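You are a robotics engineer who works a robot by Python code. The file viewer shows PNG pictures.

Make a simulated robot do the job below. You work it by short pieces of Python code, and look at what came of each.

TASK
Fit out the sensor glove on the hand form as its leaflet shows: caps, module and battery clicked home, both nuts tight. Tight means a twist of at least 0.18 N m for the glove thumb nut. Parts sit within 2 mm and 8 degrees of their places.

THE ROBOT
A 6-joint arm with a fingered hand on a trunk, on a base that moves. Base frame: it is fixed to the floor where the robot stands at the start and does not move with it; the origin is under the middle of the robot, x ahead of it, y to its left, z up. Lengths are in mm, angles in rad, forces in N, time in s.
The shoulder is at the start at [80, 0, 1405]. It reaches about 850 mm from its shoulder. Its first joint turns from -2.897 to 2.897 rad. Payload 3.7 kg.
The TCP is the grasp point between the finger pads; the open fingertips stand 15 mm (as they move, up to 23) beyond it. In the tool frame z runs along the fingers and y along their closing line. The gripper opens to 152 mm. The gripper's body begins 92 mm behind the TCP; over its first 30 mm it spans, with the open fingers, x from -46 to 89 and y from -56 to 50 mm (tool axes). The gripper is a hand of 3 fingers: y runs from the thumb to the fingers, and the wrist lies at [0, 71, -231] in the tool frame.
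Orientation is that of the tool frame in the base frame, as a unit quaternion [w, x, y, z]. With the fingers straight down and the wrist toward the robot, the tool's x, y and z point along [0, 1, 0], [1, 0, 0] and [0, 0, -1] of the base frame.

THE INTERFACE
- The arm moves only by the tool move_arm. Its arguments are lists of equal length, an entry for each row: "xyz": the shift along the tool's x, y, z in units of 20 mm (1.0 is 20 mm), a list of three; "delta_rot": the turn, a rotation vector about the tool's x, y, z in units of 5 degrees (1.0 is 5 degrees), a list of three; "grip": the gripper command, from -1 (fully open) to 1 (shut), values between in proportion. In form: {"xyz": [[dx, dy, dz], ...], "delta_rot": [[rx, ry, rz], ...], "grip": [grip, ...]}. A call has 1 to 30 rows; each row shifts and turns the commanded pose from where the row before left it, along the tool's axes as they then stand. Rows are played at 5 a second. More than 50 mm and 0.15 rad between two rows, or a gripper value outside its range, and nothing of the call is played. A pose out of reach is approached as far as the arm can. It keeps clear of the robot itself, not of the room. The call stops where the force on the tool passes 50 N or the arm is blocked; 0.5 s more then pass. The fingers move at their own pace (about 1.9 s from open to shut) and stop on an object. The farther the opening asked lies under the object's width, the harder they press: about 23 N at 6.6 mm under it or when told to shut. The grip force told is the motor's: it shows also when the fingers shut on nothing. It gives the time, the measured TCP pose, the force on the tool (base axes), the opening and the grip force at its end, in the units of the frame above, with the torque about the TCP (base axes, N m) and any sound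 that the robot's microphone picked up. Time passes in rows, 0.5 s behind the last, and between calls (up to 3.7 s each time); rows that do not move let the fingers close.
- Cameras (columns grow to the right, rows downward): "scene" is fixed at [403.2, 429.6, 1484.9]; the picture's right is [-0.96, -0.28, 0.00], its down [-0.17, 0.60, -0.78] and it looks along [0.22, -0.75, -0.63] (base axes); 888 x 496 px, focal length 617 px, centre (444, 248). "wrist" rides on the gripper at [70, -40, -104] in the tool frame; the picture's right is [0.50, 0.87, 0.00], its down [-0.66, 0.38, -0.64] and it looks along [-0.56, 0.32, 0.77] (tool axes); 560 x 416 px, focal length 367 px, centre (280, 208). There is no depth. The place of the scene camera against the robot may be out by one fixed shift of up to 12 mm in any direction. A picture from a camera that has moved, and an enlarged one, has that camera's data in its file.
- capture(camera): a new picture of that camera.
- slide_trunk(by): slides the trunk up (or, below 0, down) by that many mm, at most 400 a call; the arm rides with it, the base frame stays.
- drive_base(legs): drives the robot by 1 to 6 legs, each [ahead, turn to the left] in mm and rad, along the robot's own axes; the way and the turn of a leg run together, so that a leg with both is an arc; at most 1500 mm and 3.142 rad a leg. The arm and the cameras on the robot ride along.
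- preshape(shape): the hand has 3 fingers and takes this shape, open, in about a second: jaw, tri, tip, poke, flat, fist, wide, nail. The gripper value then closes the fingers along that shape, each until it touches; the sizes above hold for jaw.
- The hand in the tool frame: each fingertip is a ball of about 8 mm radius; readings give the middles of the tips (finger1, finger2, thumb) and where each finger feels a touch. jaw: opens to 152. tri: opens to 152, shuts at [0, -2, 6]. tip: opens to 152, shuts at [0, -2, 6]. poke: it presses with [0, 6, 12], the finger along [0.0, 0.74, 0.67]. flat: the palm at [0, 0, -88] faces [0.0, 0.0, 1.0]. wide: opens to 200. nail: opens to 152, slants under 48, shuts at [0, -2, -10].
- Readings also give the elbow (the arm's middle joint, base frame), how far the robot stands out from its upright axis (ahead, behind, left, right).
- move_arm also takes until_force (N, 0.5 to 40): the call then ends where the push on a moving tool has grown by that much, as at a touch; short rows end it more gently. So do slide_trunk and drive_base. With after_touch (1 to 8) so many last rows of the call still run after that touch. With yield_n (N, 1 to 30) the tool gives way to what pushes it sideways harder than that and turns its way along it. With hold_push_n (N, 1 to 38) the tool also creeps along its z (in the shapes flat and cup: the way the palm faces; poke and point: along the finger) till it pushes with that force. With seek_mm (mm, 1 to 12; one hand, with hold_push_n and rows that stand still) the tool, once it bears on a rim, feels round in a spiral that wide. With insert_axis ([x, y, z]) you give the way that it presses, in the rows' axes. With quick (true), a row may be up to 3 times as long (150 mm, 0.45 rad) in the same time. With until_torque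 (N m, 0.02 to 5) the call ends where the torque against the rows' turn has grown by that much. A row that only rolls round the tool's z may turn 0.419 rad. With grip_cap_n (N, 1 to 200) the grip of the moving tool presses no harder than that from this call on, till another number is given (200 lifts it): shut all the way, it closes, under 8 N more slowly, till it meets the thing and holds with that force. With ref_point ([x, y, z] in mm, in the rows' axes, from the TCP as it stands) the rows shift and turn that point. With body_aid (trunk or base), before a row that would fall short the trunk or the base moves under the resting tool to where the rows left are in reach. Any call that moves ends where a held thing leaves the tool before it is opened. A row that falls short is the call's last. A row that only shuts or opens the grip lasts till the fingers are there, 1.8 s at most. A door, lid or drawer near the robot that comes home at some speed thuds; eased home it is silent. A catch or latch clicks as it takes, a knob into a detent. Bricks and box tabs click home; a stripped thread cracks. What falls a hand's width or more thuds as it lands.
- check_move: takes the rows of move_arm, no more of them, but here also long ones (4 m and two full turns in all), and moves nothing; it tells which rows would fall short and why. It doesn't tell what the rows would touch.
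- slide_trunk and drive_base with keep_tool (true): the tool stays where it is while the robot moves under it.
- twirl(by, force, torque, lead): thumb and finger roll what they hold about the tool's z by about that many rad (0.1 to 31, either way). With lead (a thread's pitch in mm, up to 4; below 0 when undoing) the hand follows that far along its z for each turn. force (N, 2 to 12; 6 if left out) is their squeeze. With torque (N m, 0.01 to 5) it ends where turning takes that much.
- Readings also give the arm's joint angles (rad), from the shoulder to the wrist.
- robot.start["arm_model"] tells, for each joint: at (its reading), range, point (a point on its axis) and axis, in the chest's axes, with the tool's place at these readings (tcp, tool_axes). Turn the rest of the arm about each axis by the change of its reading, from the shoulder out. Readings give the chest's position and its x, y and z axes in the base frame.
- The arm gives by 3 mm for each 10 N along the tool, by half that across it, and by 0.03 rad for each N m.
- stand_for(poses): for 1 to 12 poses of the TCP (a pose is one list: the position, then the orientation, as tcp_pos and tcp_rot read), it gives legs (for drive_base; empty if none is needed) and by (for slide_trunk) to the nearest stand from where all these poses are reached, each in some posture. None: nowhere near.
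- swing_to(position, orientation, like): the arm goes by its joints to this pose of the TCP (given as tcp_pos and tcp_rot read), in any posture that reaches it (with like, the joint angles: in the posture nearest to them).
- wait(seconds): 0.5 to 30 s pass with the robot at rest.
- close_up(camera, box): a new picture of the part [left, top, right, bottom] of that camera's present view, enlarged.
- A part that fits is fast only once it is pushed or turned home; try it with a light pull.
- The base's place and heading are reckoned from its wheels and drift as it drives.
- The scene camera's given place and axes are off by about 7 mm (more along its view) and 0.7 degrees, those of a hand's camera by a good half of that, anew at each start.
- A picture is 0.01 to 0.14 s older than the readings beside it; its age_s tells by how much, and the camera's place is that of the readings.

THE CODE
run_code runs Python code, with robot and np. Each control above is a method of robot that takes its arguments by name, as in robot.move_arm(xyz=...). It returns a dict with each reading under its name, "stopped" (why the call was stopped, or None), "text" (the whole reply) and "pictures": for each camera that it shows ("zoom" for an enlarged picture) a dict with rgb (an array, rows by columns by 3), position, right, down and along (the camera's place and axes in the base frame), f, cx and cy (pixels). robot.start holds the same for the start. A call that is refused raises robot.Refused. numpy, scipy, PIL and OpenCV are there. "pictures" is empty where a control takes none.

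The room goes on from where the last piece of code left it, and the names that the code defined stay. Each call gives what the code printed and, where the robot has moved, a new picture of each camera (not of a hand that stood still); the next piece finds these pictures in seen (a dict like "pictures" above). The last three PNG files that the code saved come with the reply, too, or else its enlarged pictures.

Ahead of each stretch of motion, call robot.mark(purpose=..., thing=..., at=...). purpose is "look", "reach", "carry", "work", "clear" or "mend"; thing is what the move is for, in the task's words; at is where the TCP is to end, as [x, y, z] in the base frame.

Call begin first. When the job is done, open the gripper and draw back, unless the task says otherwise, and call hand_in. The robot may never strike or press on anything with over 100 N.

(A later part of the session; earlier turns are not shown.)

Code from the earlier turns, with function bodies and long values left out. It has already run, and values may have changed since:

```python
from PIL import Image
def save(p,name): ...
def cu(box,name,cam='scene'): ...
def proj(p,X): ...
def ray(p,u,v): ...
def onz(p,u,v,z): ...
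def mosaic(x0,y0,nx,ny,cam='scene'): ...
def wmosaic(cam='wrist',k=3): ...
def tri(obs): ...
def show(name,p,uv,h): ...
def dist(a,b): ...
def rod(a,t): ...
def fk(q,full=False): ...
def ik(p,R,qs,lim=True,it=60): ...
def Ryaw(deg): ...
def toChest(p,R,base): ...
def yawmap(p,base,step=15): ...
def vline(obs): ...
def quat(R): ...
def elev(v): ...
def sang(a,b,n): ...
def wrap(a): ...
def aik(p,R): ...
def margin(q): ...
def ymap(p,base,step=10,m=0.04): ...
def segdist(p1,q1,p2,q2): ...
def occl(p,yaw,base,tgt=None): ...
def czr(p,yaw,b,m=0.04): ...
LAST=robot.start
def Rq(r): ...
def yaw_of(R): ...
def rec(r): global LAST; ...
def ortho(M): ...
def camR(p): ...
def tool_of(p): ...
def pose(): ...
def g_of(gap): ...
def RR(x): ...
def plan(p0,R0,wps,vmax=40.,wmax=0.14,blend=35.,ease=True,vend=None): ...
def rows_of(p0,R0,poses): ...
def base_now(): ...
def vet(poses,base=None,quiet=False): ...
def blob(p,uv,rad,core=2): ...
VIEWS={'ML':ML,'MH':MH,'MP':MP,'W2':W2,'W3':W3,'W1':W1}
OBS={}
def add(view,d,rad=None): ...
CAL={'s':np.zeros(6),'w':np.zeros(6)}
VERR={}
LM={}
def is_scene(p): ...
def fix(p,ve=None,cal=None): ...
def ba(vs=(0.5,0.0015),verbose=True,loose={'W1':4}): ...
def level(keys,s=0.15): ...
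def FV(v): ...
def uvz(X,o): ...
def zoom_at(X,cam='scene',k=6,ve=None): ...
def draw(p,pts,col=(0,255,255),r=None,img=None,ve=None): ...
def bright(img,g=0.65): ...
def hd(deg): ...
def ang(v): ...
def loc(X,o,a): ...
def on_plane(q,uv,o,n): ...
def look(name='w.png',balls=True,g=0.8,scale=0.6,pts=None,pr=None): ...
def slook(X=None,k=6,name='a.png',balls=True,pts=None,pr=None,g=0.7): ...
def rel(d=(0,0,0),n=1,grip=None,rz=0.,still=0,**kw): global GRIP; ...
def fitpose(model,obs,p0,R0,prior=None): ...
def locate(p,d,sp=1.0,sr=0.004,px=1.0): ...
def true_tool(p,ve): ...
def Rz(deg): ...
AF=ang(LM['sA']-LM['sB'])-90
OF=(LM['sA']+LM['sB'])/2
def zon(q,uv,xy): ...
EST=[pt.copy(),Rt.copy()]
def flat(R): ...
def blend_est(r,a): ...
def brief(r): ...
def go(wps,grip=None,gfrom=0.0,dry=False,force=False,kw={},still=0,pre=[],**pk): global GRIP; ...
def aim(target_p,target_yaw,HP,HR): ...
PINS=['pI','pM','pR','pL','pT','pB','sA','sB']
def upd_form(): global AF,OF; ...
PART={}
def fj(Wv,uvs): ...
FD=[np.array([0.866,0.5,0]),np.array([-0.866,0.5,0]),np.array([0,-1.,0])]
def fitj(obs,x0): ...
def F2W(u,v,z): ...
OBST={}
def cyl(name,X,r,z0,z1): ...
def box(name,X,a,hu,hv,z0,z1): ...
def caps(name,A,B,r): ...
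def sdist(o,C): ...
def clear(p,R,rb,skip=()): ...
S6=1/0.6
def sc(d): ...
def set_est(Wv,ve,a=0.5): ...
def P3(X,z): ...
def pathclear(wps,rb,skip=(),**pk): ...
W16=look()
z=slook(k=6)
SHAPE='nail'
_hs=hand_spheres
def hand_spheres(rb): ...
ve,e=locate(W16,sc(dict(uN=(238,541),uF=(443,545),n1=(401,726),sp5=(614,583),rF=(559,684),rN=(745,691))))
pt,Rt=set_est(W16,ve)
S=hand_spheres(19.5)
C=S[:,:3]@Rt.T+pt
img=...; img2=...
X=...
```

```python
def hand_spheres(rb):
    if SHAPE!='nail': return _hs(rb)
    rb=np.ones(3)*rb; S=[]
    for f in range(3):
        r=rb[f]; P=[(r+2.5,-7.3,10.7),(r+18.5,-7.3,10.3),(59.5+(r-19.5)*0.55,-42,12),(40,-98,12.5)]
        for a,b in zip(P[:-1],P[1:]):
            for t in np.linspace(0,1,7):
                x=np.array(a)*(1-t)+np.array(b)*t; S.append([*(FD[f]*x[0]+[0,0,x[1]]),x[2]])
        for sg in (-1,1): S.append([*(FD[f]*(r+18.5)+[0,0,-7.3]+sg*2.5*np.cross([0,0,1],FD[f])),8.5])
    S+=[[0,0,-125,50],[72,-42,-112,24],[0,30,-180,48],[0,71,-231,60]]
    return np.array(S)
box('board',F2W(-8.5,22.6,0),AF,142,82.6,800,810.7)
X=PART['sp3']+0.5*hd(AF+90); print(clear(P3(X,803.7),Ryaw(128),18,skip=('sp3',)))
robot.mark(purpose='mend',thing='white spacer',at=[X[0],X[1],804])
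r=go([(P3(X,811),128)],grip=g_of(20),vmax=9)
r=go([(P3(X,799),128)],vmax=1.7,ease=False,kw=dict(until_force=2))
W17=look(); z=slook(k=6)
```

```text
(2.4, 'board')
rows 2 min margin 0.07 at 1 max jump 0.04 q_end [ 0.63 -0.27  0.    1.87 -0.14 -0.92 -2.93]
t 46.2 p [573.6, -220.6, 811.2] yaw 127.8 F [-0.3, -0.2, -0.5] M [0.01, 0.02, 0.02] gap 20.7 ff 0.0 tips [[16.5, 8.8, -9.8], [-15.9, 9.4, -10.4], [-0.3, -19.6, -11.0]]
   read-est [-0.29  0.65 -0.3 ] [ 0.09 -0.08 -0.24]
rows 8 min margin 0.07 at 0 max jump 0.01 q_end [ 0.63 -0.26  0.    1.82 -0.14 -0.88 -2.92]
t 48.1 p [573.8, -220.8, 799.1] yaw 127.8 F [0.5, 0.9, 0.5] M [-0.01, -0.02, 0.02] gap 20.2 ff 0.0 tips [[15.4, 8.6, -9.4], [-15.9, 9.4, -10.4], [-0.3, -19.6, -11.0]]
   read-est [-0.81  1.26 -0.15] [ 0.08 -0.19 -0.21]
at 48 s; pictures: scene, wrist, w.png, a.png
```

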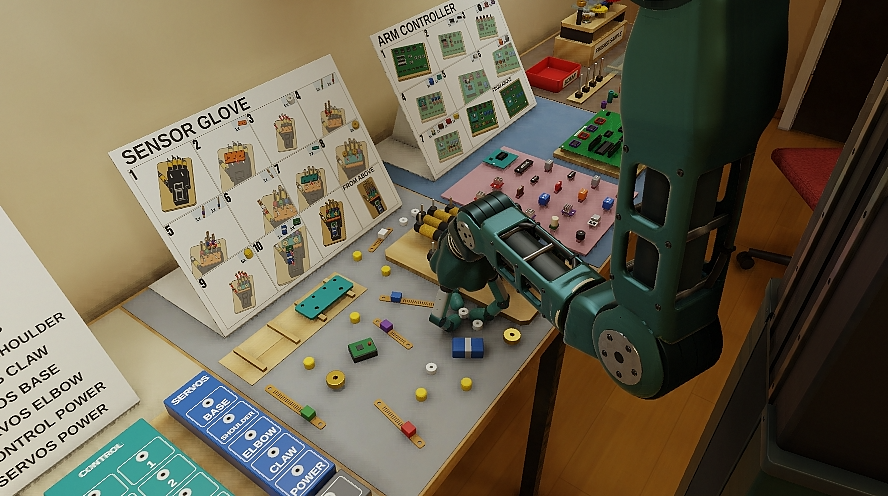

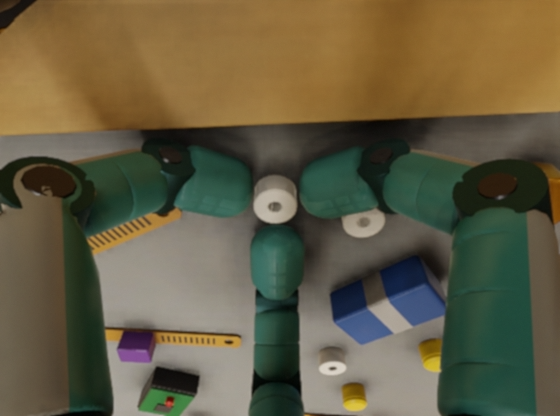

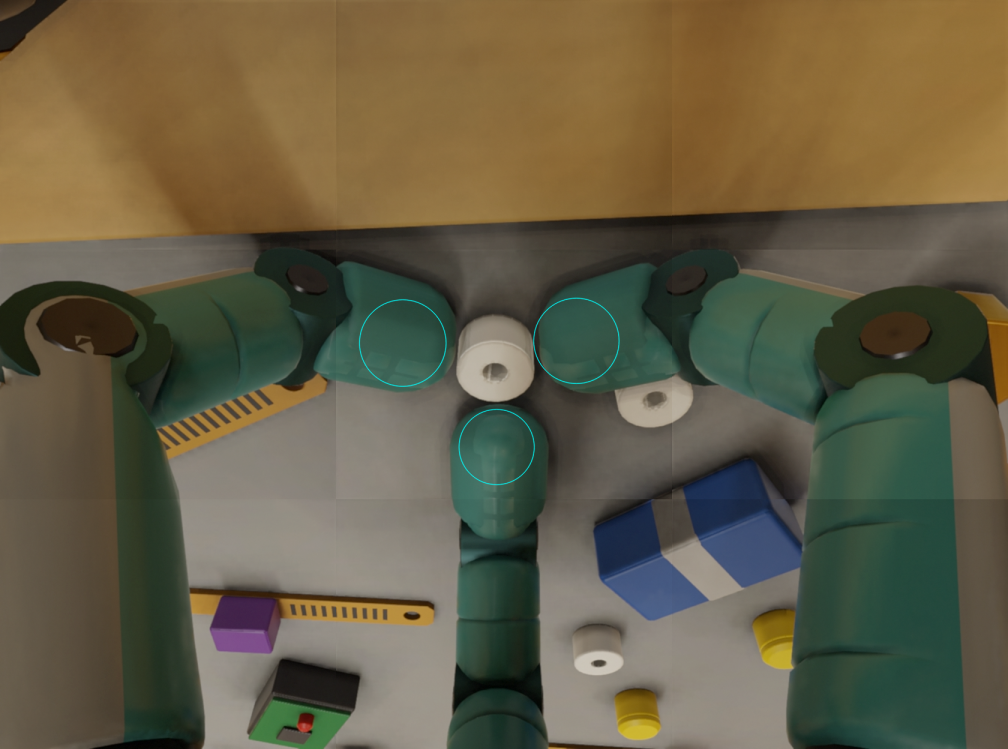

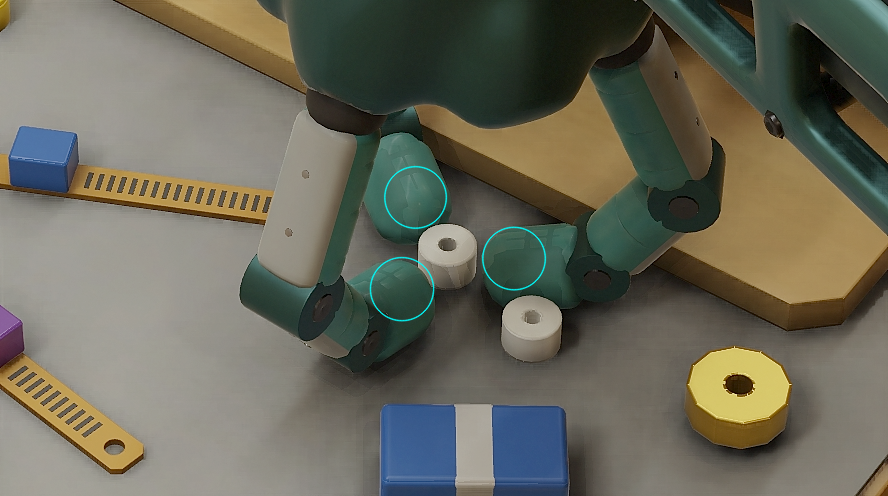

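```python
r=rel(grip=1,still=2,grip_cap_n=5)
robot.mark(purpose='carry',thing='white spacer',at=[LM['pT'][0],LM['pT'][1],848])
r=go([(P3(EST[0],823),127)],vmax=9)
W18=look(); z=slook(k=6)
```

```text
t 49.2 p [573.8, -220.7, 798.9] yaw 127.8 F [-0.3, -1.0, 0.0] M [-0.01, -0.02, -0.04] gap 11.7 ff 5.0 tips [[10.1, 5.5, -9.4], [-12.0, 7.9, -9.9], [0.4, -13.6, -10.0]]
   > mean force: [-0.28, 0.1, 0.32]
   > touch: [[5.9, 1.8, -9.9], [-7.3, 2.8, -11.4], [1.4, -7.8, -10.5]]
rows 5 min margin 0.08 at 0 max jump 0.03 q_end [ 0.62 -0.27  0.    1.92 -0.15 -0.97 -2.91]
t 50.5 p [573.9, -220.4, 821.8] yaw 127.2 F [0.2, 0.1, -0.1] M [0.03, 0.02, 0.01] gap 11.7 ff 5.2 tips [[10.1, 5.5, -9.4], [-12.0, 7.9, -9.9], [0.4, -13.6, -10.0]]
   > touch: [[5.4, 2.4, -10.4], [-7.0, 2.3, -10.5], [1.0, -8.0, -9.7]]
   read-est [-1.11  1.04 -1.11] [ 0.09 -0.23  0.26]
at 51 s; pictures: scene, wrist, w.png, a.png
```

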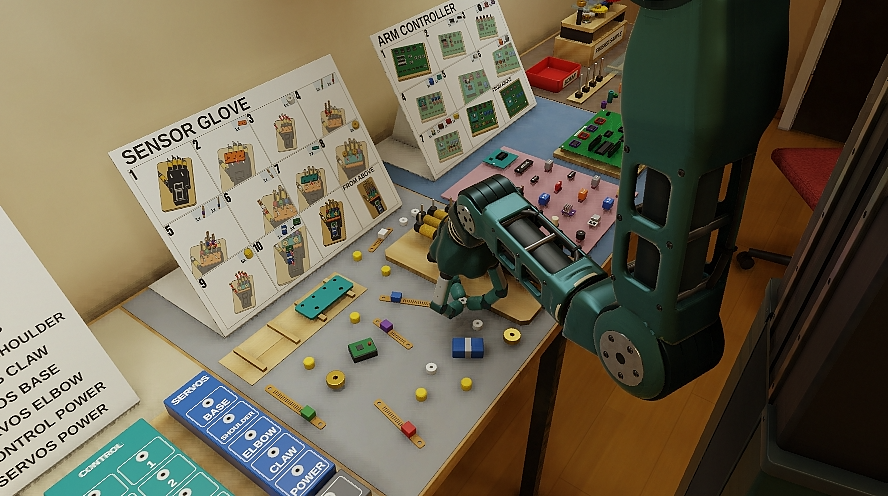

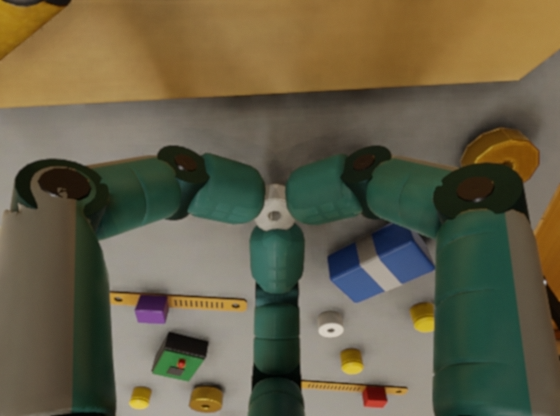

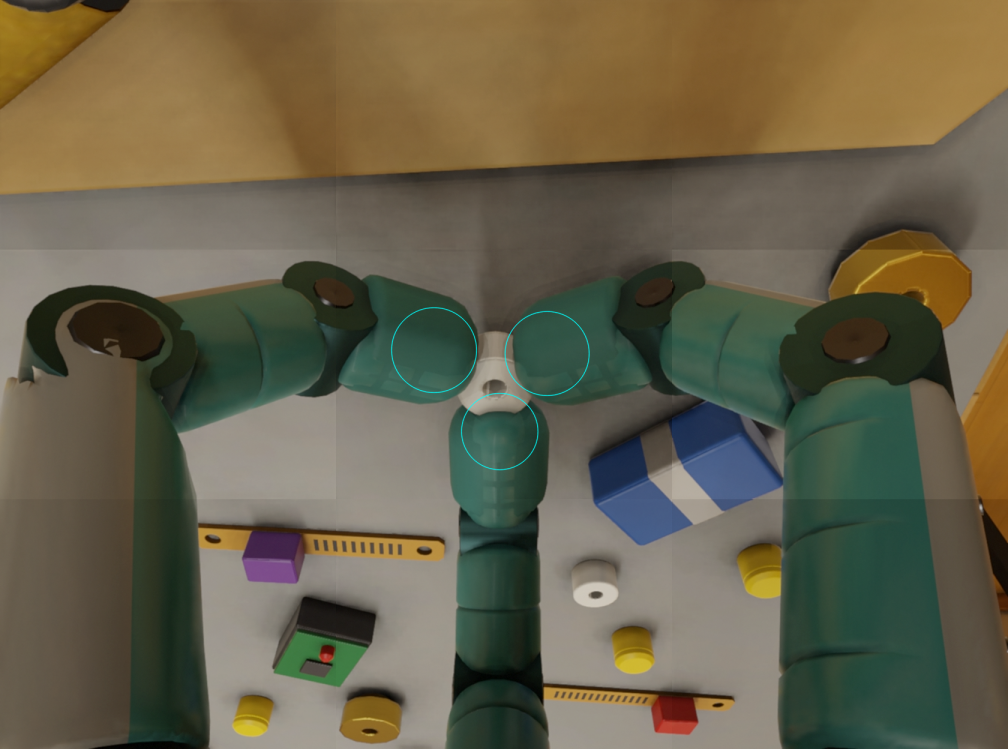

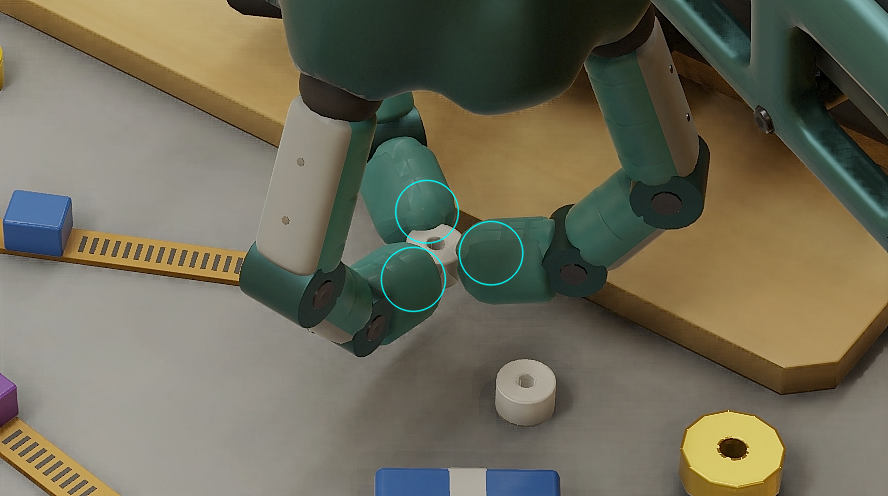

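```python
OBST.pop('sp3',None)
ve,e=locate(W18,sc(dict(uN=(212,539),uF=(424,550),n1=(370,731),sp5=(596,594),rN=(718,704)))); print(e)
pt,Rt=set_est(W18,ve)
Xh,e=tri([(fix(W18,ve),np.array([494,387])*S6),(fix(z),(436,245))]); HP=Rt.T@(Xh-pt); print(HP,e)
X=LM['pT']
print([(y,)+clear(P3(X,848),Ryaw(y),17.5,skip=('pT','postpT')) for y in range(40,130,10)])
y=100; tp=P3(X,865.7+4+8.5)-Ryaw(y)@HP
wps=[(P3(EST[0],868),122),(P3(0.5*(EST[0]+tp),884),110),(P3(tp,877),y),(tp,y)]
print(pathclear(wps,13.5,blend=25))
robot.mark(purpose='carry',thing='white spacer',at=[tp[0],tp[1],848])
r=go(wps,vmax=30,blend=25)
W15=look(balls=False,pts=[LM[k] for k in PINS]); z=slook(balls=False,X=P3(X,868),pts=[LM[k] for k in PINS])
```

```text
0.6821161944214964
tool [ 575.57 -221.21  822.26] yaw 127.13 [0.13 0.17] | est was [-0.58 -0.3   0.63] 127.03 [0.02 0.01]
[ -1.47   0.5  -10.48] [np.float64(0.012027253201937182), np.float64(0.012027253202186578)]
[(40, -5.3, 'oplate'), (50, -7.0, 'oplate'), (60, -6.3, 'oplate'), (70, -5.5, 'palm'), (80, -1.1, 'palm'), (90, 3.4, 'fT'), (100, 2.2, 'fT'), (110, 1.2, 'fT'), (120, 0.7, 'fT')]
(5.5, 'pT', 42)
rows 8 min margin 0.12 at 0 max jump 0.11 q_end [ 0.57  0.1   0.    1.72 -0.46 -1.28 -2.41]
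t 52.6 p [646.0, -303.8, 868.0] yaw 100.1 F [0.0, 0.1, -0.7] M [0.01, -0.01, -0.01] gap 11.9 ff 4.7 tips [[11.2, 6.6, -11.0], [-12.0, 7.9, -9.9], [0.4, -13.6, -10.0]]
   > touch: [[5.9, 1.9, -10.0], [-7.1, 3.7, -11.0], [1.1, -8.1, -10.3]]
   read-est [-1.47 -0.33  0.03] [-0.26  0.18  0.07]
at 53 s; pictures: scene, wrist, w.png, a.png
```

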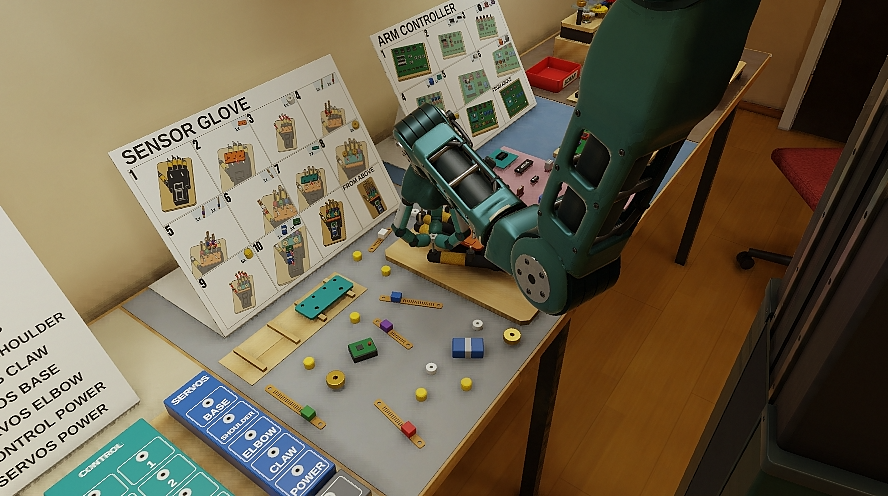

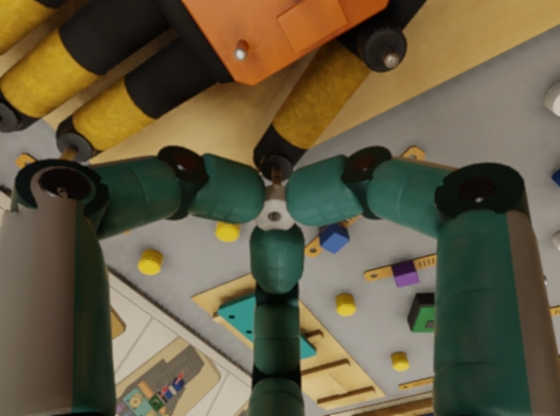

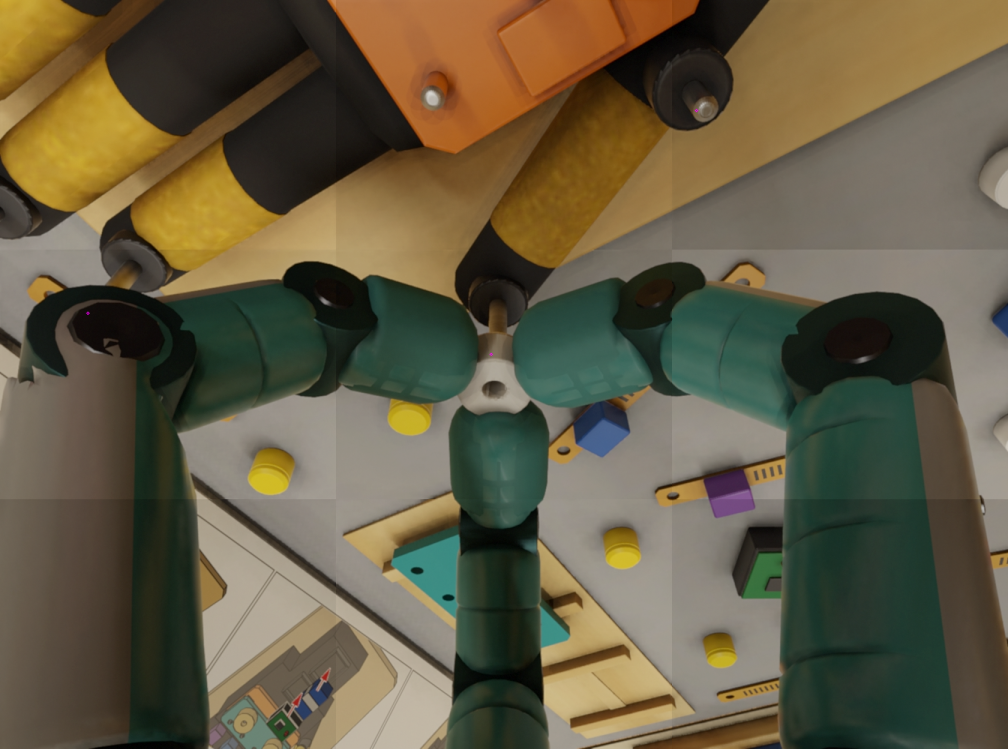

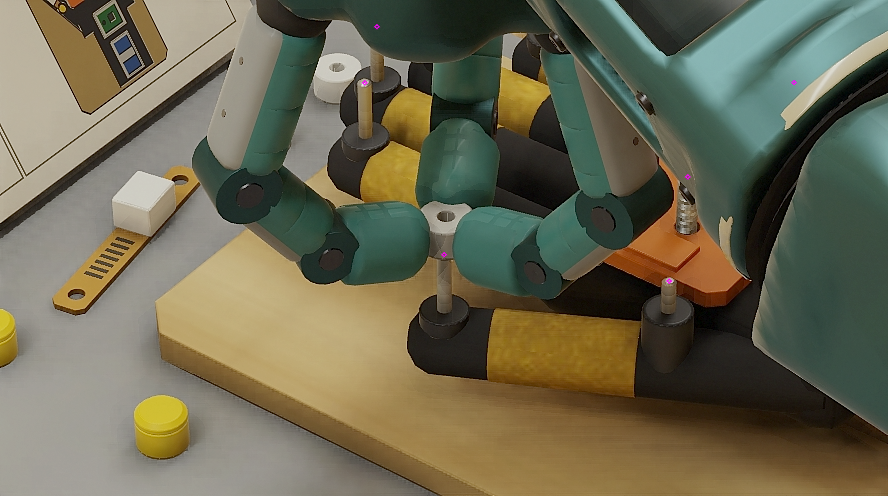

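```python
ZPOST=847.2
def posts():
    for k in 'IMRLT': LM['b'+k+'p']=P3(LM['p'+k],ZPOST)
posts()
def offset(Wv,lm,uvw,zs,uvs,pin,s=S6,spin=None):
    """held feature (seen at uvw, uvs) against a pin"""
    ve,e=locate(Wv,{k:np.array(v)*s for k,v in lm.items()}); print('locate worst px',round(e,1)); pt,Rt=set_est(Wv,ve)
    qs=fix(zs)
    if spin is not None:
        d=np.array(spin[1])-proj(qs,LM[spin[0]]); print('scene shift',d); uvs=np.array(uvs)-d
    X,e=tri([(fix(Wv,ve),np.array(uvw)*s),(qs,uvs)]); print('part',X,'miss %.2f'%e[0],'in tool',Rt.T@(X-pt),'to pin',(pin-X)[:2]); return X
Xh=offset(W15,dict(pB=(706,109),bN=(562,450),uN=(672,495),t4=(416,570),t3=(448,597),l2=(274,570),l3=(412,671),bc2=(344,535),bTp=(498,301)),(493,389),z,(445,215),LM['pT'],spin=('pB',(669,281)))
def lower(d,dz,f=2.5,v=2.6,first=1.5,**kw):
    p=EST[0]+P3(d,0); R=flat(EST[1]) if False else EST[1]
    return go([(p-[0,0,first],R),(p-[0,0,dz],R)],vmax=v,ease=False,blend=0.2,kw=dict(until_force=f,**kw))
d=LM['pT']-Xh
if np.linalg.norm(d[:2])<2.5:
    r=lower(d,Xh[2]-(ZPOST+8.7+1.2),first=0.8)
    z=slook(balls=False,X=P3(X,862))
```

```text
locate worst px 3.2
tool [ 646.92 -305.05  868.65] yaw 100.19 [-0.44 -0.19] | est was [-0.14  1.41 -0.92] 100.03 [-0.07 -0.1 ]
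scene shift [-0.31 -0.15]
part [ 648.91 -303.82  878.55] miss 0.31 in tool [-2.09  0.84 -9.92] to pin [-0.18  1.05]
rows 9 min margin 0.59 at 0 max jump 0.01 q_end [ 0.57  0.09  0.    1.64 -0.47 -1.21 -2.38]
t 54.9 p [646.1, -302.3, 847.3] yaw 100.1 F [-0.5, 0.4, -0.8] M [0.02, -0.05, 0.01] gap 11.9 ff 4.4 tips [[11.7, 6.4, -10.1], [-12.0, 7.9, -9.9], [0.4, -13.6, -10.0]]
   > touch: [[6.0, 2.3, -9.8], [-7.7, 3.1, -10.8], [0.5, -7.6, -10.1]]
   read-est [-0.16  1.21  0.42] [-0.05 -0.04 -0.04]
at 55 s; pictures: scene, wrist, a.png
```

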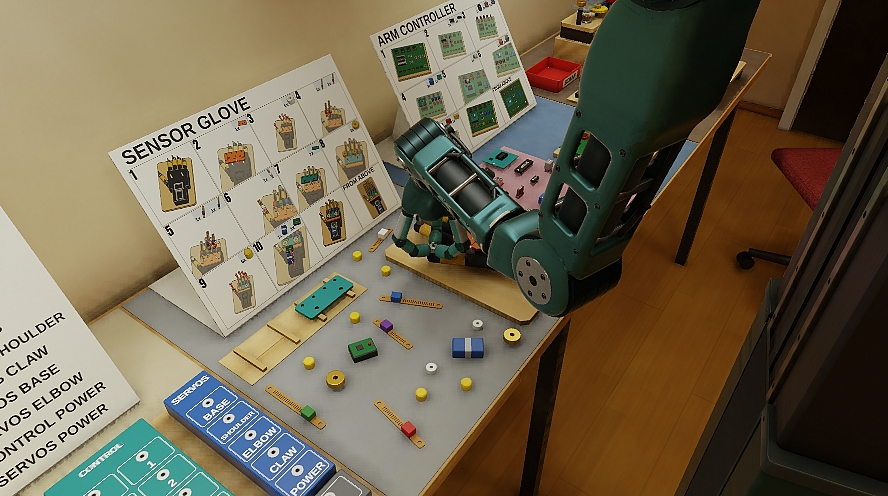

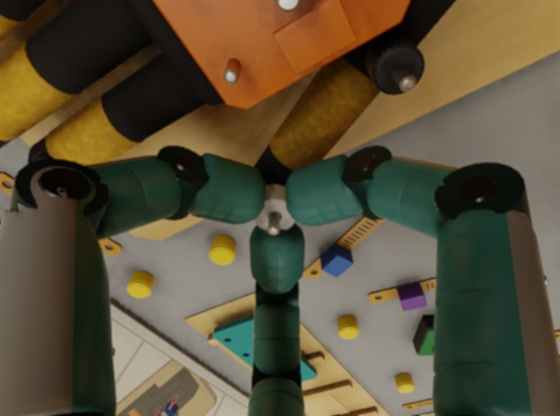

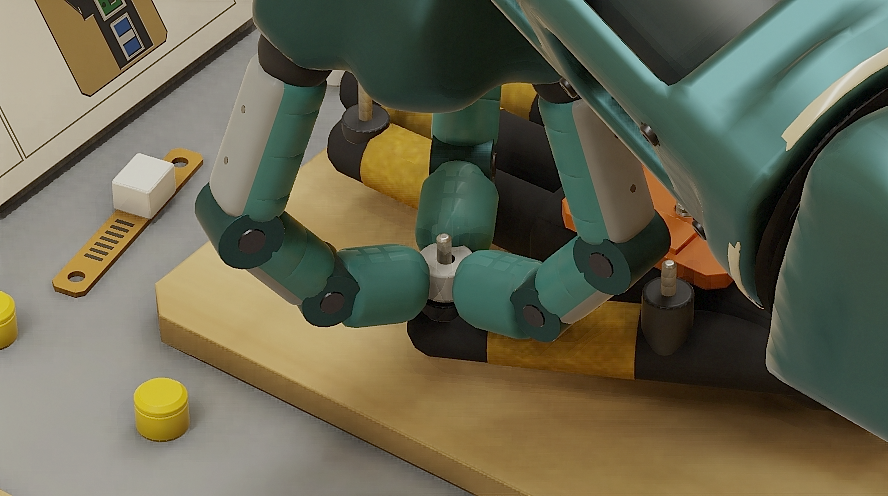

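```python
cyl('spT',LM['pT'],7.6,847,856)
def best(p,rb,skip,ys,n=4,base=None):
    out=[]
    for y in ys:
        m=margin(aik(*toChest(p,Ryaw(y),base or base_now())))
        if m>0.05: out.append((y,)+clear(p,Ryaw(y),rb,skip))
    return sorted(out,key=lambda t:-t[1])[:n]
for SHAPE,zp,zq in (('nail',802,850),('jaw',816,864)):
    print(SHAPE)
    for k in ('sp1','sp2','sp4','sp5'): print('  ',k,best(P3(PART[k],zp),17.5,(k,),range(0,180,4)))
    for k in ('pI','pM','pR','pL'): print('  ',k,best(P3(LM[k],zq),16.5,(k,'post'+k,'f'+k,'fpI','fpM','fpR','fpL'),range(0,180,4),6))
SHAPE='nail'
```

```text
nail
   sp1 []
   sp2 [(140, -9.4, 'leaflet'), (144, -10.5, 'leaflet'), (148, -11.4, 'leaflet'), (108, -11.8, 'board')]
   sp4 [(96, -3.8, 'board'), (120, -3.9, 'n2'), (124, -4.3, 'batt'), (92, -4.6, 'board')]
   sp5 [(88, 4.4, 'c4'), (124, 3.9, 'c3'), (84, 3.5, 'batt'), (92, 2.4, 'c4')]
   pI [(40, 9.0, 'postpM'), (160, 9.0, 'postpM'), (36, 8.8, 'postpM'), (156, 8.8, 'postpM'), (44, 7.9, 'postpM'), (164, 7.9, 'postpM')]
   pM [(112, 7.6, 'postpI'), (108, 7.3, 'postpR'), (116, 6.5, 'postpI'), (104, 6.2, 'postpR'), (120, 5.4, 'postpI'), (100, 5.2, 'postpR')]
   pR [(64, 5.4, 'postpL'), (68, 5.2, 'postpM'), (72, 4.2, 'postpM'), (60, 3.9, 'postpL'), (76, 3.2, 'postpM'), (56, 2.6, 'postpL')]
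   pL [(32, 11.9, 'postpR'), (152, 11.9, 'postpR'), (28, 11.0, 'postpR'), (148, 11.0, 'postpR'), (36, 10.8, 'postpR'), (156, 10.8, 'postpR')]
jaw
   sp1 [(156, -0.1, 'sp2'), (152, -1.5, 'sp2'), (148, -2.8, 'sp2'), (144, -3.8, 'sp2')]
   sp2 [(144, 1.5, 'leaflet'), (148, 1.0, 'leaflet'), (152, 0.7, 'leaflet'), (140, 0.5, 'board')]
   sp4 [(96, 5.4, 'n2'), (92, 5.1, 'board'), (100, 4.7, 'n2'), (88, 4.6, 'board')]
   sp5 [(92, 10.5, 'c4'), (120, 10.1, 'c3'), (88, 10.0, 'batt'), (96, 9.5, 'c4')]
   pI [(40, 10.3, 'postpM'), (160, 10.3, 'postpM'), (36, 10.1, 'postpM'), (156, 10.1, 'postpM'), (44, 9.2, 'postpM'), (164, 9.2, 'postpM')]
   pM [(112, 8.9, 'postpI'), (108, 8.7, 'postpR'), (116, 7.9, 'postpI'), (104, 7.7, 'postpR'), (120, 6.8, 'postpI'), (100, 6.6, 'postpR')]
   pR [(64, 7.0, 'pL'), (68, 6.7, 'postpM'), (72, 5.7, 'postpM'), (60, 5.0, 'pL'), (76, 4.6, 'pM'), (80, 3.3, 'pM')]
   pL [(32, 13.2, 'postpR'), (152, 13.2, 'postpR'), (28, 12.2, 'postpR'), (148, 12.2, 'postpR'), (36, 12.0, 'postpR'), (156, 12.0, 'postpR')]
at 55 s; pictures: none, as the robot has not moved
```

```python
def leave(name,gap,zup,nxt,wps,grip=None,pre=2,**pk):
    robot.mark(purpose='clear',thing=name,at=[EST[0][0],EST[0][1],zup])
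    r=rel(grip=g_of(gap),n=1,still=0) if pre==1 else None
    robot.mark(purpose='reach',thing=nxt,at=[float(x) for x in wps[-1][0]])
    return go([(P3(EST[0],zup),EST[1])]+wps,grip=grip,gfrom=0.35,**pk)
X=PART['sp5']
wps=[(P3(0.6*EST[0]+0.4*X,880),97),(P3(X,838),88),(P3(X,814),88)]
print(pathclear([(P3(EST[0],878),EST[1])]+wps,18,skip=('sp5','spT','postpT','fT'),blend=14))
r=leave('white spacer',20,878,'white spacer',wps,pre=1,vmax=32,blend=14)
Wa=look(balls=False,pts=[X]); z=slook(k=6,balls=False,pts=[X])
```

```text
(6.5, 'pT', 0)
t 55.9 p [646.1, -302.3, 847.3] yaw 100.1 F [-0.3, -0.2, -0.2] M [-0.01, 0.01, 0.02] gap 19.1 ff 0.1 tips [[14.7, 9.2, -10.2], [-15.2, 8.7, -10.1], [-0.1, -17.4, -9.8]]
   > mean force: [-0.13, 0.03, 0.0]
rows 11 min margin 0.34 at 8 max jump 0.14 q_end [-0.09 -0.25  0.    1.87 -0.7  -1.61 -1.59]
t 58.5 p [589.8, -102.7, 815.1] yaw 88.1 F [-0.5, 0.3, -0.6] M [0.02, -0.04, 0.01] gap 20.5 ff 0.0 tips [[16.3, 9.1, -10.7], [-15.4, 9.0, -10.2], [-0.1, -17.4, -9.8]]
   read-est [0.98 0.87 0.95] [0.   0.04 0.05]
at 59 s; pictures: scene, wrist, w.png, a.png
```

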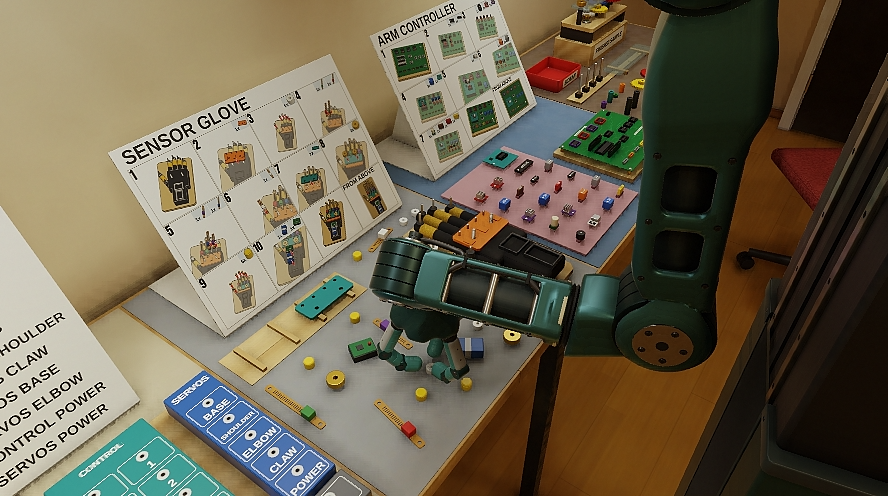

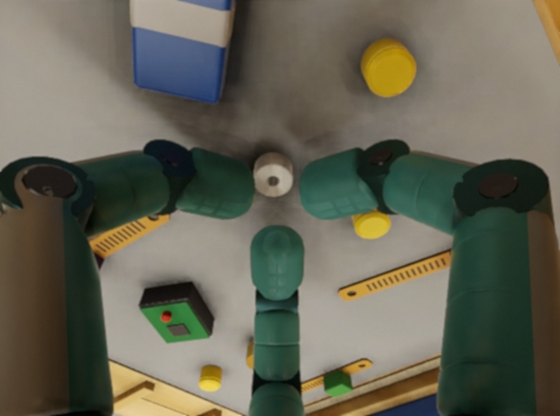

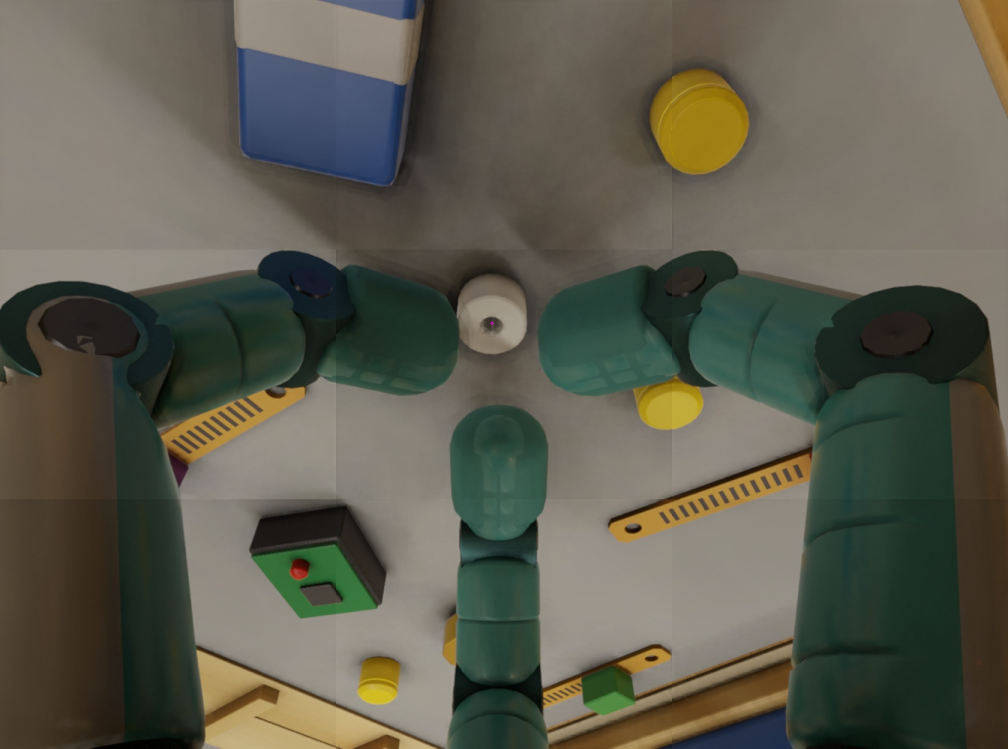

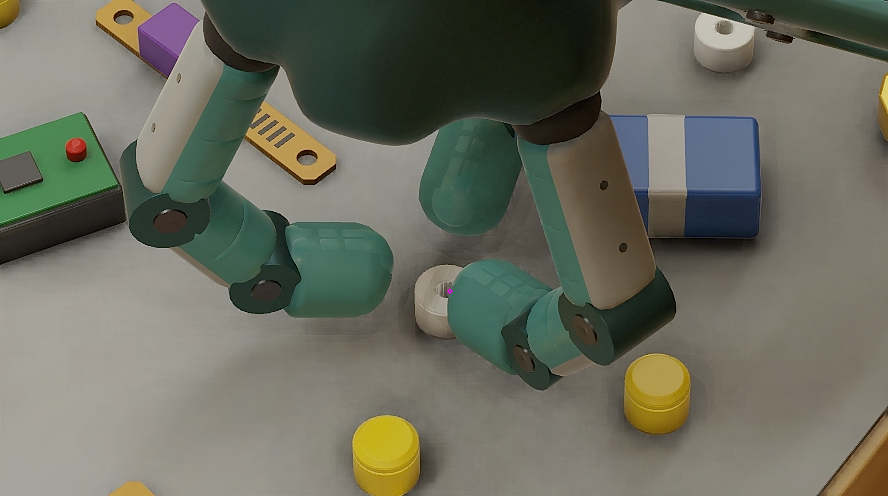

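```python
def loc6(Wv,lm,s=S6):
    ve,e=locate(Wv,{k:np.array(v)*s for k,v in lm.items()}); print('locate worst px',round(e,1)); set_est(Wv,ve); return ve
def grab(X,zg,cap,name,v=4.5):
    robot.mark(purpose='reach',thing=name,at=[float(X[0]),float(X[1]),zg])
    R=flat(EST[1])
    r=go([(P3(X,EST[0][2]-3),R),(P3(X,zg),R)],vmax=v,ease=False,blend=1,kw=dict(until_force=3))
    if r['stopped']: return False
    r=rel(grip=1,still=1,grip_cap_n=cap); return r['finger_gap']>4
def tipc():
    """centre of a round thing from the three tips"""
    T=np.array(LAST['fingertips']); A=2*(T[1:,:2]-T[0,:2]); b=(T[1:,:2]**2).sum(1)-(T[0,:2]**2).sum(); return np.linalg.solve(A,b)
def carry(name,tp,y,zfin,zlift=870,ztop=886,rb=13.5,vmax=32,mid=None,**pk):
    wps=[(P3(EST[0],zlift),EST[1])]+(mid if mid is not None else [(P3(0.5*(EST[0]+tp),ztop),0.5*(yaw_of(EST[1])%360+y))])+[(P3(tp,tp[2]+9),y),(tp,y)]
    c=pathclear(wps,rb,blend=25); print('path',c)
    robot.mark(purpose='carry',thing=name,at=[float(tp[0]),float(tp[1]),zfin])
    if c[0]>-1: return go(wps,vmax=vmax,blend=25,**pk)
def pinlook(X,zc=866,names=None):
    global Wa,z
    Wa=look(balls=False,pts=[LM[k] for k in (names or PINS)]); z=slook(balls=False,X=P3(X,zc),pts=[LM[k] for k in (names or PINS)])
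ve=loc6(Wa,dict(sp5=(492,324),rF=(632,528),gN=(651,658)))
if grab(PART['sp5'],799.5,5,'white spacer'):
    OBST.pop('sp5'); X=LM['pM']; y=110; HP=np.r_[tipc(),-10]; print(HP)
    r=carry('white spacer',P3(X,878.2)-Ryaw(y)@HP,y,848)
    pinlook(X)
```

```text
locate worst px 1.0
tool [ 590.14 -101.71  815.19] yaw 88.21 [-0.01  0.04] | est was [-0.95 -0.86 -0.81] 88.02 [-0.02  0.  ]
rows 4 min margin 0.40 at 0 max jump 0.02 q_end [-0.09 -0.25  0.    1.81 -0.7  -1.57 -1.56]
t 59.7 p [587.6, -104.2, 798.2] yaw 88.1 F [-0.8, 0.5, 1.3] M [0.01, 0.0, 0.02] gap 20.6 ff 0.0 tips [[16.3, 9.1, -10.7], [-15.4, 9.0, -10.2], [-0.1, -17.4, -9.8]]
   > touch: [[16.4, 9.3, -2.0], [-16.3, 8.8, -2.4], [-0.2, -18.1, -2.0]]
   read-est [-1.36 -0.74 -1.13] [ 0.03  0.06 -0.04]
t 60.6 p [587.5, -104.2, 798.0] yaw 88.1 F [-0.5, 0.2, 0.5] M [-0.01, 0.01, -0.02] gap 13.6 ff 5.3 tips [[10.7, 7.5, -10.7], [-11.3, 7.2, -10.0], [0.0, -14.1, -11.2]]
   > mean force: [-0.1, 0.19, 1.32]
   > touch: [[5.7, 3.1, -11.2], [-7.0, 3.0, -8.8], [-1.4, -6.2, -11.1]]
[ -0.19  -0.55 -10.  ]
path (5.8, 'pM', 98)
rows 15 min margin 0.27 at 2 max jump 0.12 q_end [ 0.69  0.38  0.    1.3  -0.31 -1.05 -2.66]
t 64.1 p [694.9, -398.0, 868.7] yaw 109.7 F [0.7, 0.3, 0.4] M [-0.02, 0.06, -0.04] gap 11.6 ff 5.2 tips [[11.8, 7.5, -12.0], [-11.3, 7.2, -10.0], [0.0, -13.3, -10.5]]
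   > touch: [[6.8, 4.0, -10.0], [-6.7, 3.1, -8.1], [-0.8, -6.6, -9.4]]
   read-est [-3.62 -0.53  0.4 ] [-0.03 -0.21 -0.29]
at 64 s; pictures: scene, wrist, w.png, a.png
```

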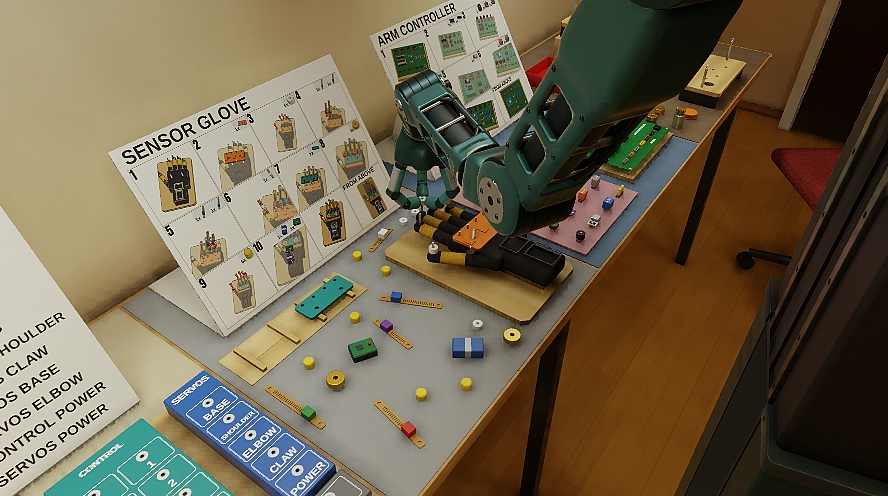

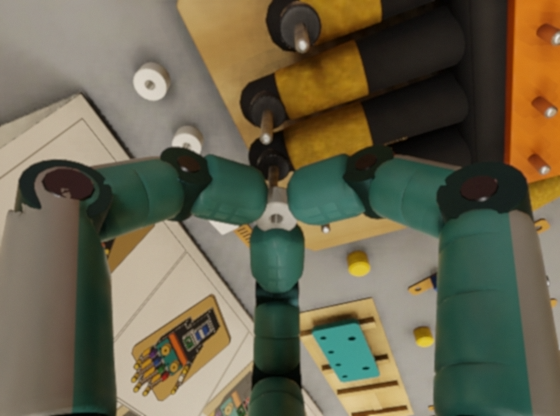

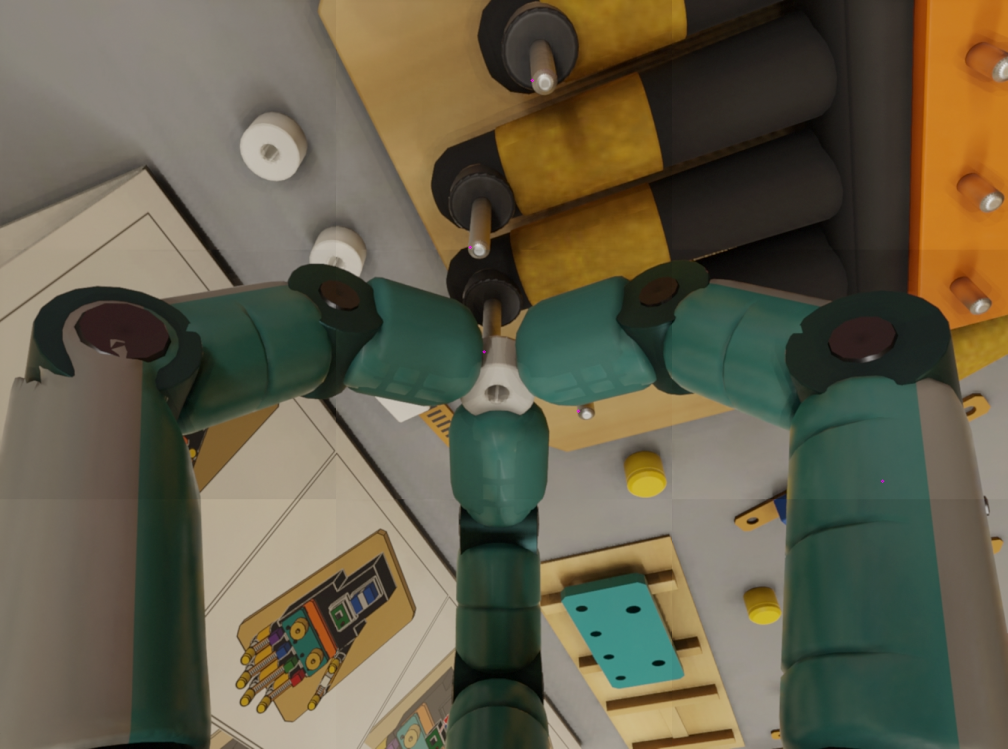

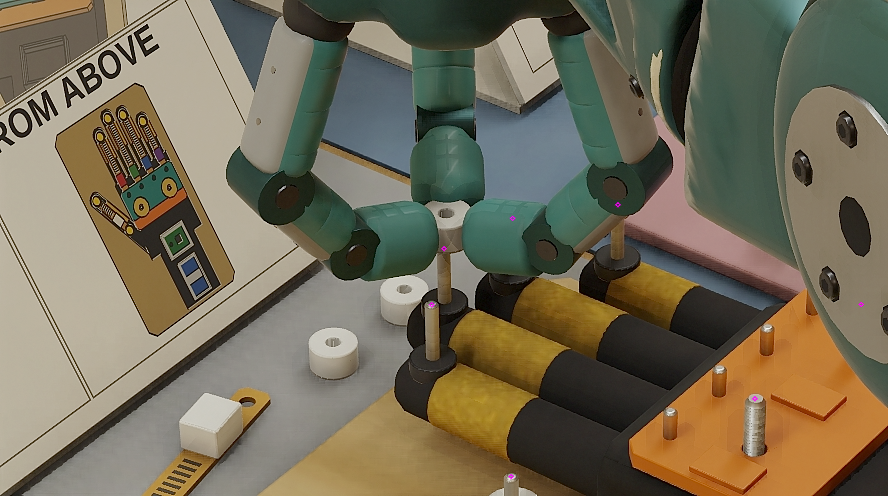

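```python
def addview(name,Wv,d,s=S6):
    VIEWS[name]=Wv; add(name,{k:np.array(v)*s for k,v in d.items()})
lm=dict(pL=(544,82),pR=(479,249),pT=(586,412),sp1=(269,152),l0=(149,213),l1=(335,453),tB=(633,609),tA=(658,663),t4=(581,608),t1=(620,678),bN=(751,520),bc1=(669,536))
addview('W20',Wa,lm); ba(verbose=False); upd_form(); posts(); print(CAL['w'][:3],VERR['W20'][:3])
Xh=offset(Wa,dict(lm,bMp=(491,300)),(497,393),z,(445,213),LM['pM'],spin=('pI',(432,305)))
d=LM['pM']-Xh
if np.linalg.norm(d[:2])<2.5:
    r=lower(d,Xh[2]-(ZPOST+8.7+1.0),first=0.8)
    z=slook(balls=False,X=P3(LM['pM'],862))
```

```text
[ 0.77  0.18 -5.58] [ 0.29 -0.81  0.63]
locate worst px 306.3
tool [ 683.93 -405.56  920.66] yaw 109.04 [-8.66 -4.79] | est was [ 13.16   7.26 -52.3 ] 109.88 [ 0.08 -0.01]
scene shift [ 1.4  -0.06]
part [ 697.31 -383.37  890.02] miss 4.52 in tool [-24.73  17.53  26.31] to pin [  1.34 -15.19]
at 64 s; pictures: none, as the robot has not moved
```

```python
EST[0]=np.array([697.09,-398.3,868.36]); EST[1]=Ryaw(109.88)
OBS[('W20','pI')]=OBS.pop(('W20','pT')); lm['pI']=lm.pop('pT')
_locate=locate
def locate(p,d,**k):
    ve,e=_locate(p,d,**k)
    if e>7:
        q=fix(p); raise ValueError('bad landmark: '+str({kk:(proj(q,LM[kk])-uv).round(0).tolist() for kk,uv in d.items()}))
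    return ve,e
ba(verbose=False); upd_form(); posts(); print(CAL['w'][:3],VERR['W20'][:3])
Xh=offset(Wa,dict(lm,bMp=(491,300)),(497,393),z,(445,213),LM['pM'],spin=('pI',(432,305)))
d=LM['pM']-Xh
if np.linalg.norm(d[:2])<2.5:
    r=lower(d,Xh[2]-(ZPOST+8.7+1.0),first=0.8)
    z=slook(balls=False,X=P3(LM['pM'],862))
```

```text
[ 0.89 -0.23 -5.76] [ 0.71 -0.49 -0.28]
locate worst px 6.0
tool [ 695.62 -399.65  868.44] yaw 109.74 [ 0.23 -0.  ] | est was [ 1.47  1.35 -0.08] 109.88 [0. 0.]
scene shift [-0.16  0.18]
part [ 697.03 -397.92  878.84] miss 0.11 in tool [ -1.95   1.14 -10.4 ] to pin [ 0.91 -0.78]
rows 9 min margin 0.35 at 0 max jump 0.01 q_end [ 0.69  0.39  0.    1.21 -0.32 -0.97 -2.63]
t 66.4 p [696.3, -399.1, 845.0] yaw 109.7 F [-0.1, -1.5, 0.6] M [0.02, -0.02, 0.01] gap 11.6 ff 5.1 tips [[10.8, 6.5, -9.7], [-12.1, 7.1, -9.5], [0.1, -13.2, -11.0]]
   > touch: [[5.8, 3.9, -9.5], [-6.8, 3.5, -8.6], [-0.7, -6.5, -11.4]]
   read-est [-0.32  1.55 -1.4 ] [-0.06 -0.08 -0.11]
at 66 s; pictures: scene, wrist, a.png
```

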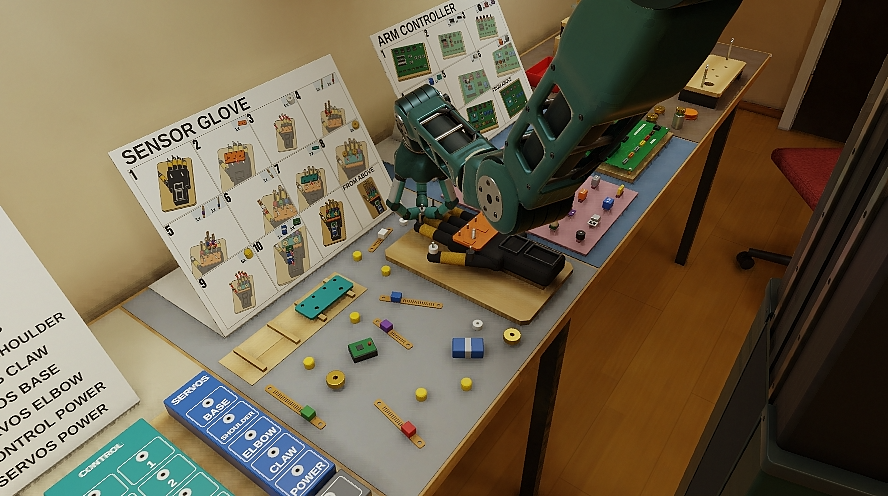

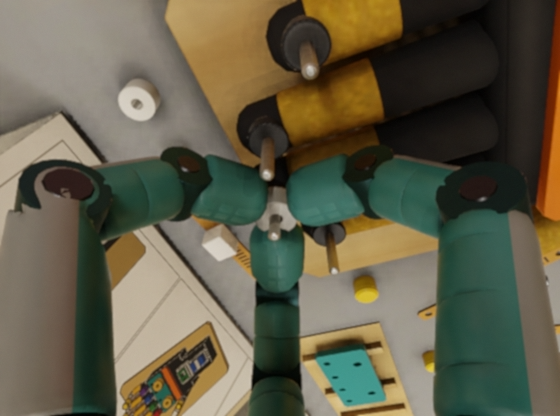

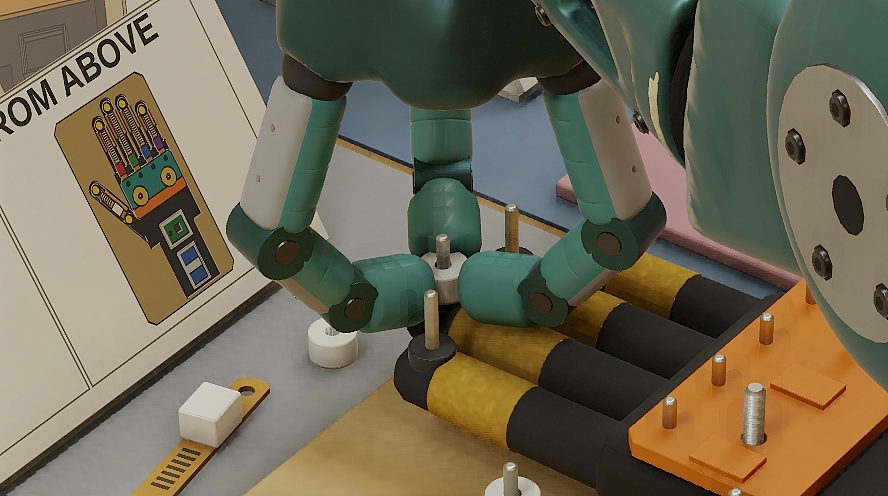

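```python
cyl('spM',LM['pM'],7.6,847,856)
X=PART['sp4']
robot.mark(purpose='clear',thing='white spacer',at=[EST[0][0],EST[0][1],878])
r=rel(grip=g_of(19))
robot.mark(purpose='reach',thing='white spacer',at=[X[0],X[1],816])
r=go([(P3(EST[0],884),EST[1]),(P3(X+[22,-28,0],898),100)],vmax=34,blend=14)
SHAPE='tip'; print(min(clear(EST[0]-[0,0,8],EST[1],rb) for rb in (20,40,60,84)))
r=rec(robot.preshape(shape='tip')); GRIP=-1
wps=[(P3(X,868),96),(P3(X,827),96)]
r=go(wps,grip=g_of(20),vmax=11,blend=20)
Wa=look(pts=[X]); z=slook(k=6,pts=[X])
```

```text
t 67.7 p [696.4, -398.7, 844.7] yaw 109.7 F [0.0, -0.4, 0.4] M [-0.02, -0.02, -0.01] gap 18.3 ff 0.0 tips [[14.5, 8.6, -9.9], [-15.0, 8.6, -9.8], [-0.3, -17.6, -9.9]]
   > mean force: [-0.22, -0.28, 0.08]
rows 10 min margin 0.33 at 1 max jump 0.14 q_end [ 0.54 -0.19  0.    2.15 -0.46 -1.42 -2.45]
t 70.2 p [571.1, -230.6, 896.2] yaw 100.0 F [0.5, 0.0, 0.2] M [0.0, 0.03, 0.0] gap 19.4 ff 0.1 tips [[14.5, 8.6, -9.9], [-15.0, 8.6, -9.8], [-0.3, -17.6, -9.9]]
   read-est [ 2.01  1.   -1.02] [-0.04 -0.17 -0.06]
(9.3, 'pB')
t 71.1 p [570.7, -230.5, 896.1] yaw 100.0 F [0.5, -0.8, 0.8] M [0.01, 0.02, 0.02] gap 140.8 ff 0.1 tips [[71.2, 41.1, 6.6], [-70.4, 41.5, 7.6], [-0.2, -81.3, 6.7]]
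rows 10 min margin 0.42 at 0 max jump 0.04 q_end [ 0.47 -0.31  0.    1.97 -0.55 -1.23 -2.19]
t 73.7 p [546.0, -203.1, 824.7] yaw 95.8 F [0.5, 0.5, -0.7] M [-0.02, -0.02, 0.0] gap 25.0 ff 4.8 tips [[14.4, 9.2, 6.7], [-15.3, 8.6, 6.0], [0.2, -22.3, 5.7]]
   read-est [-0.62  0.29 -2.24] [-0.07 -0.13 -0.16]
at 74 s; pictures: scene, wrist, w.png, a.png
```

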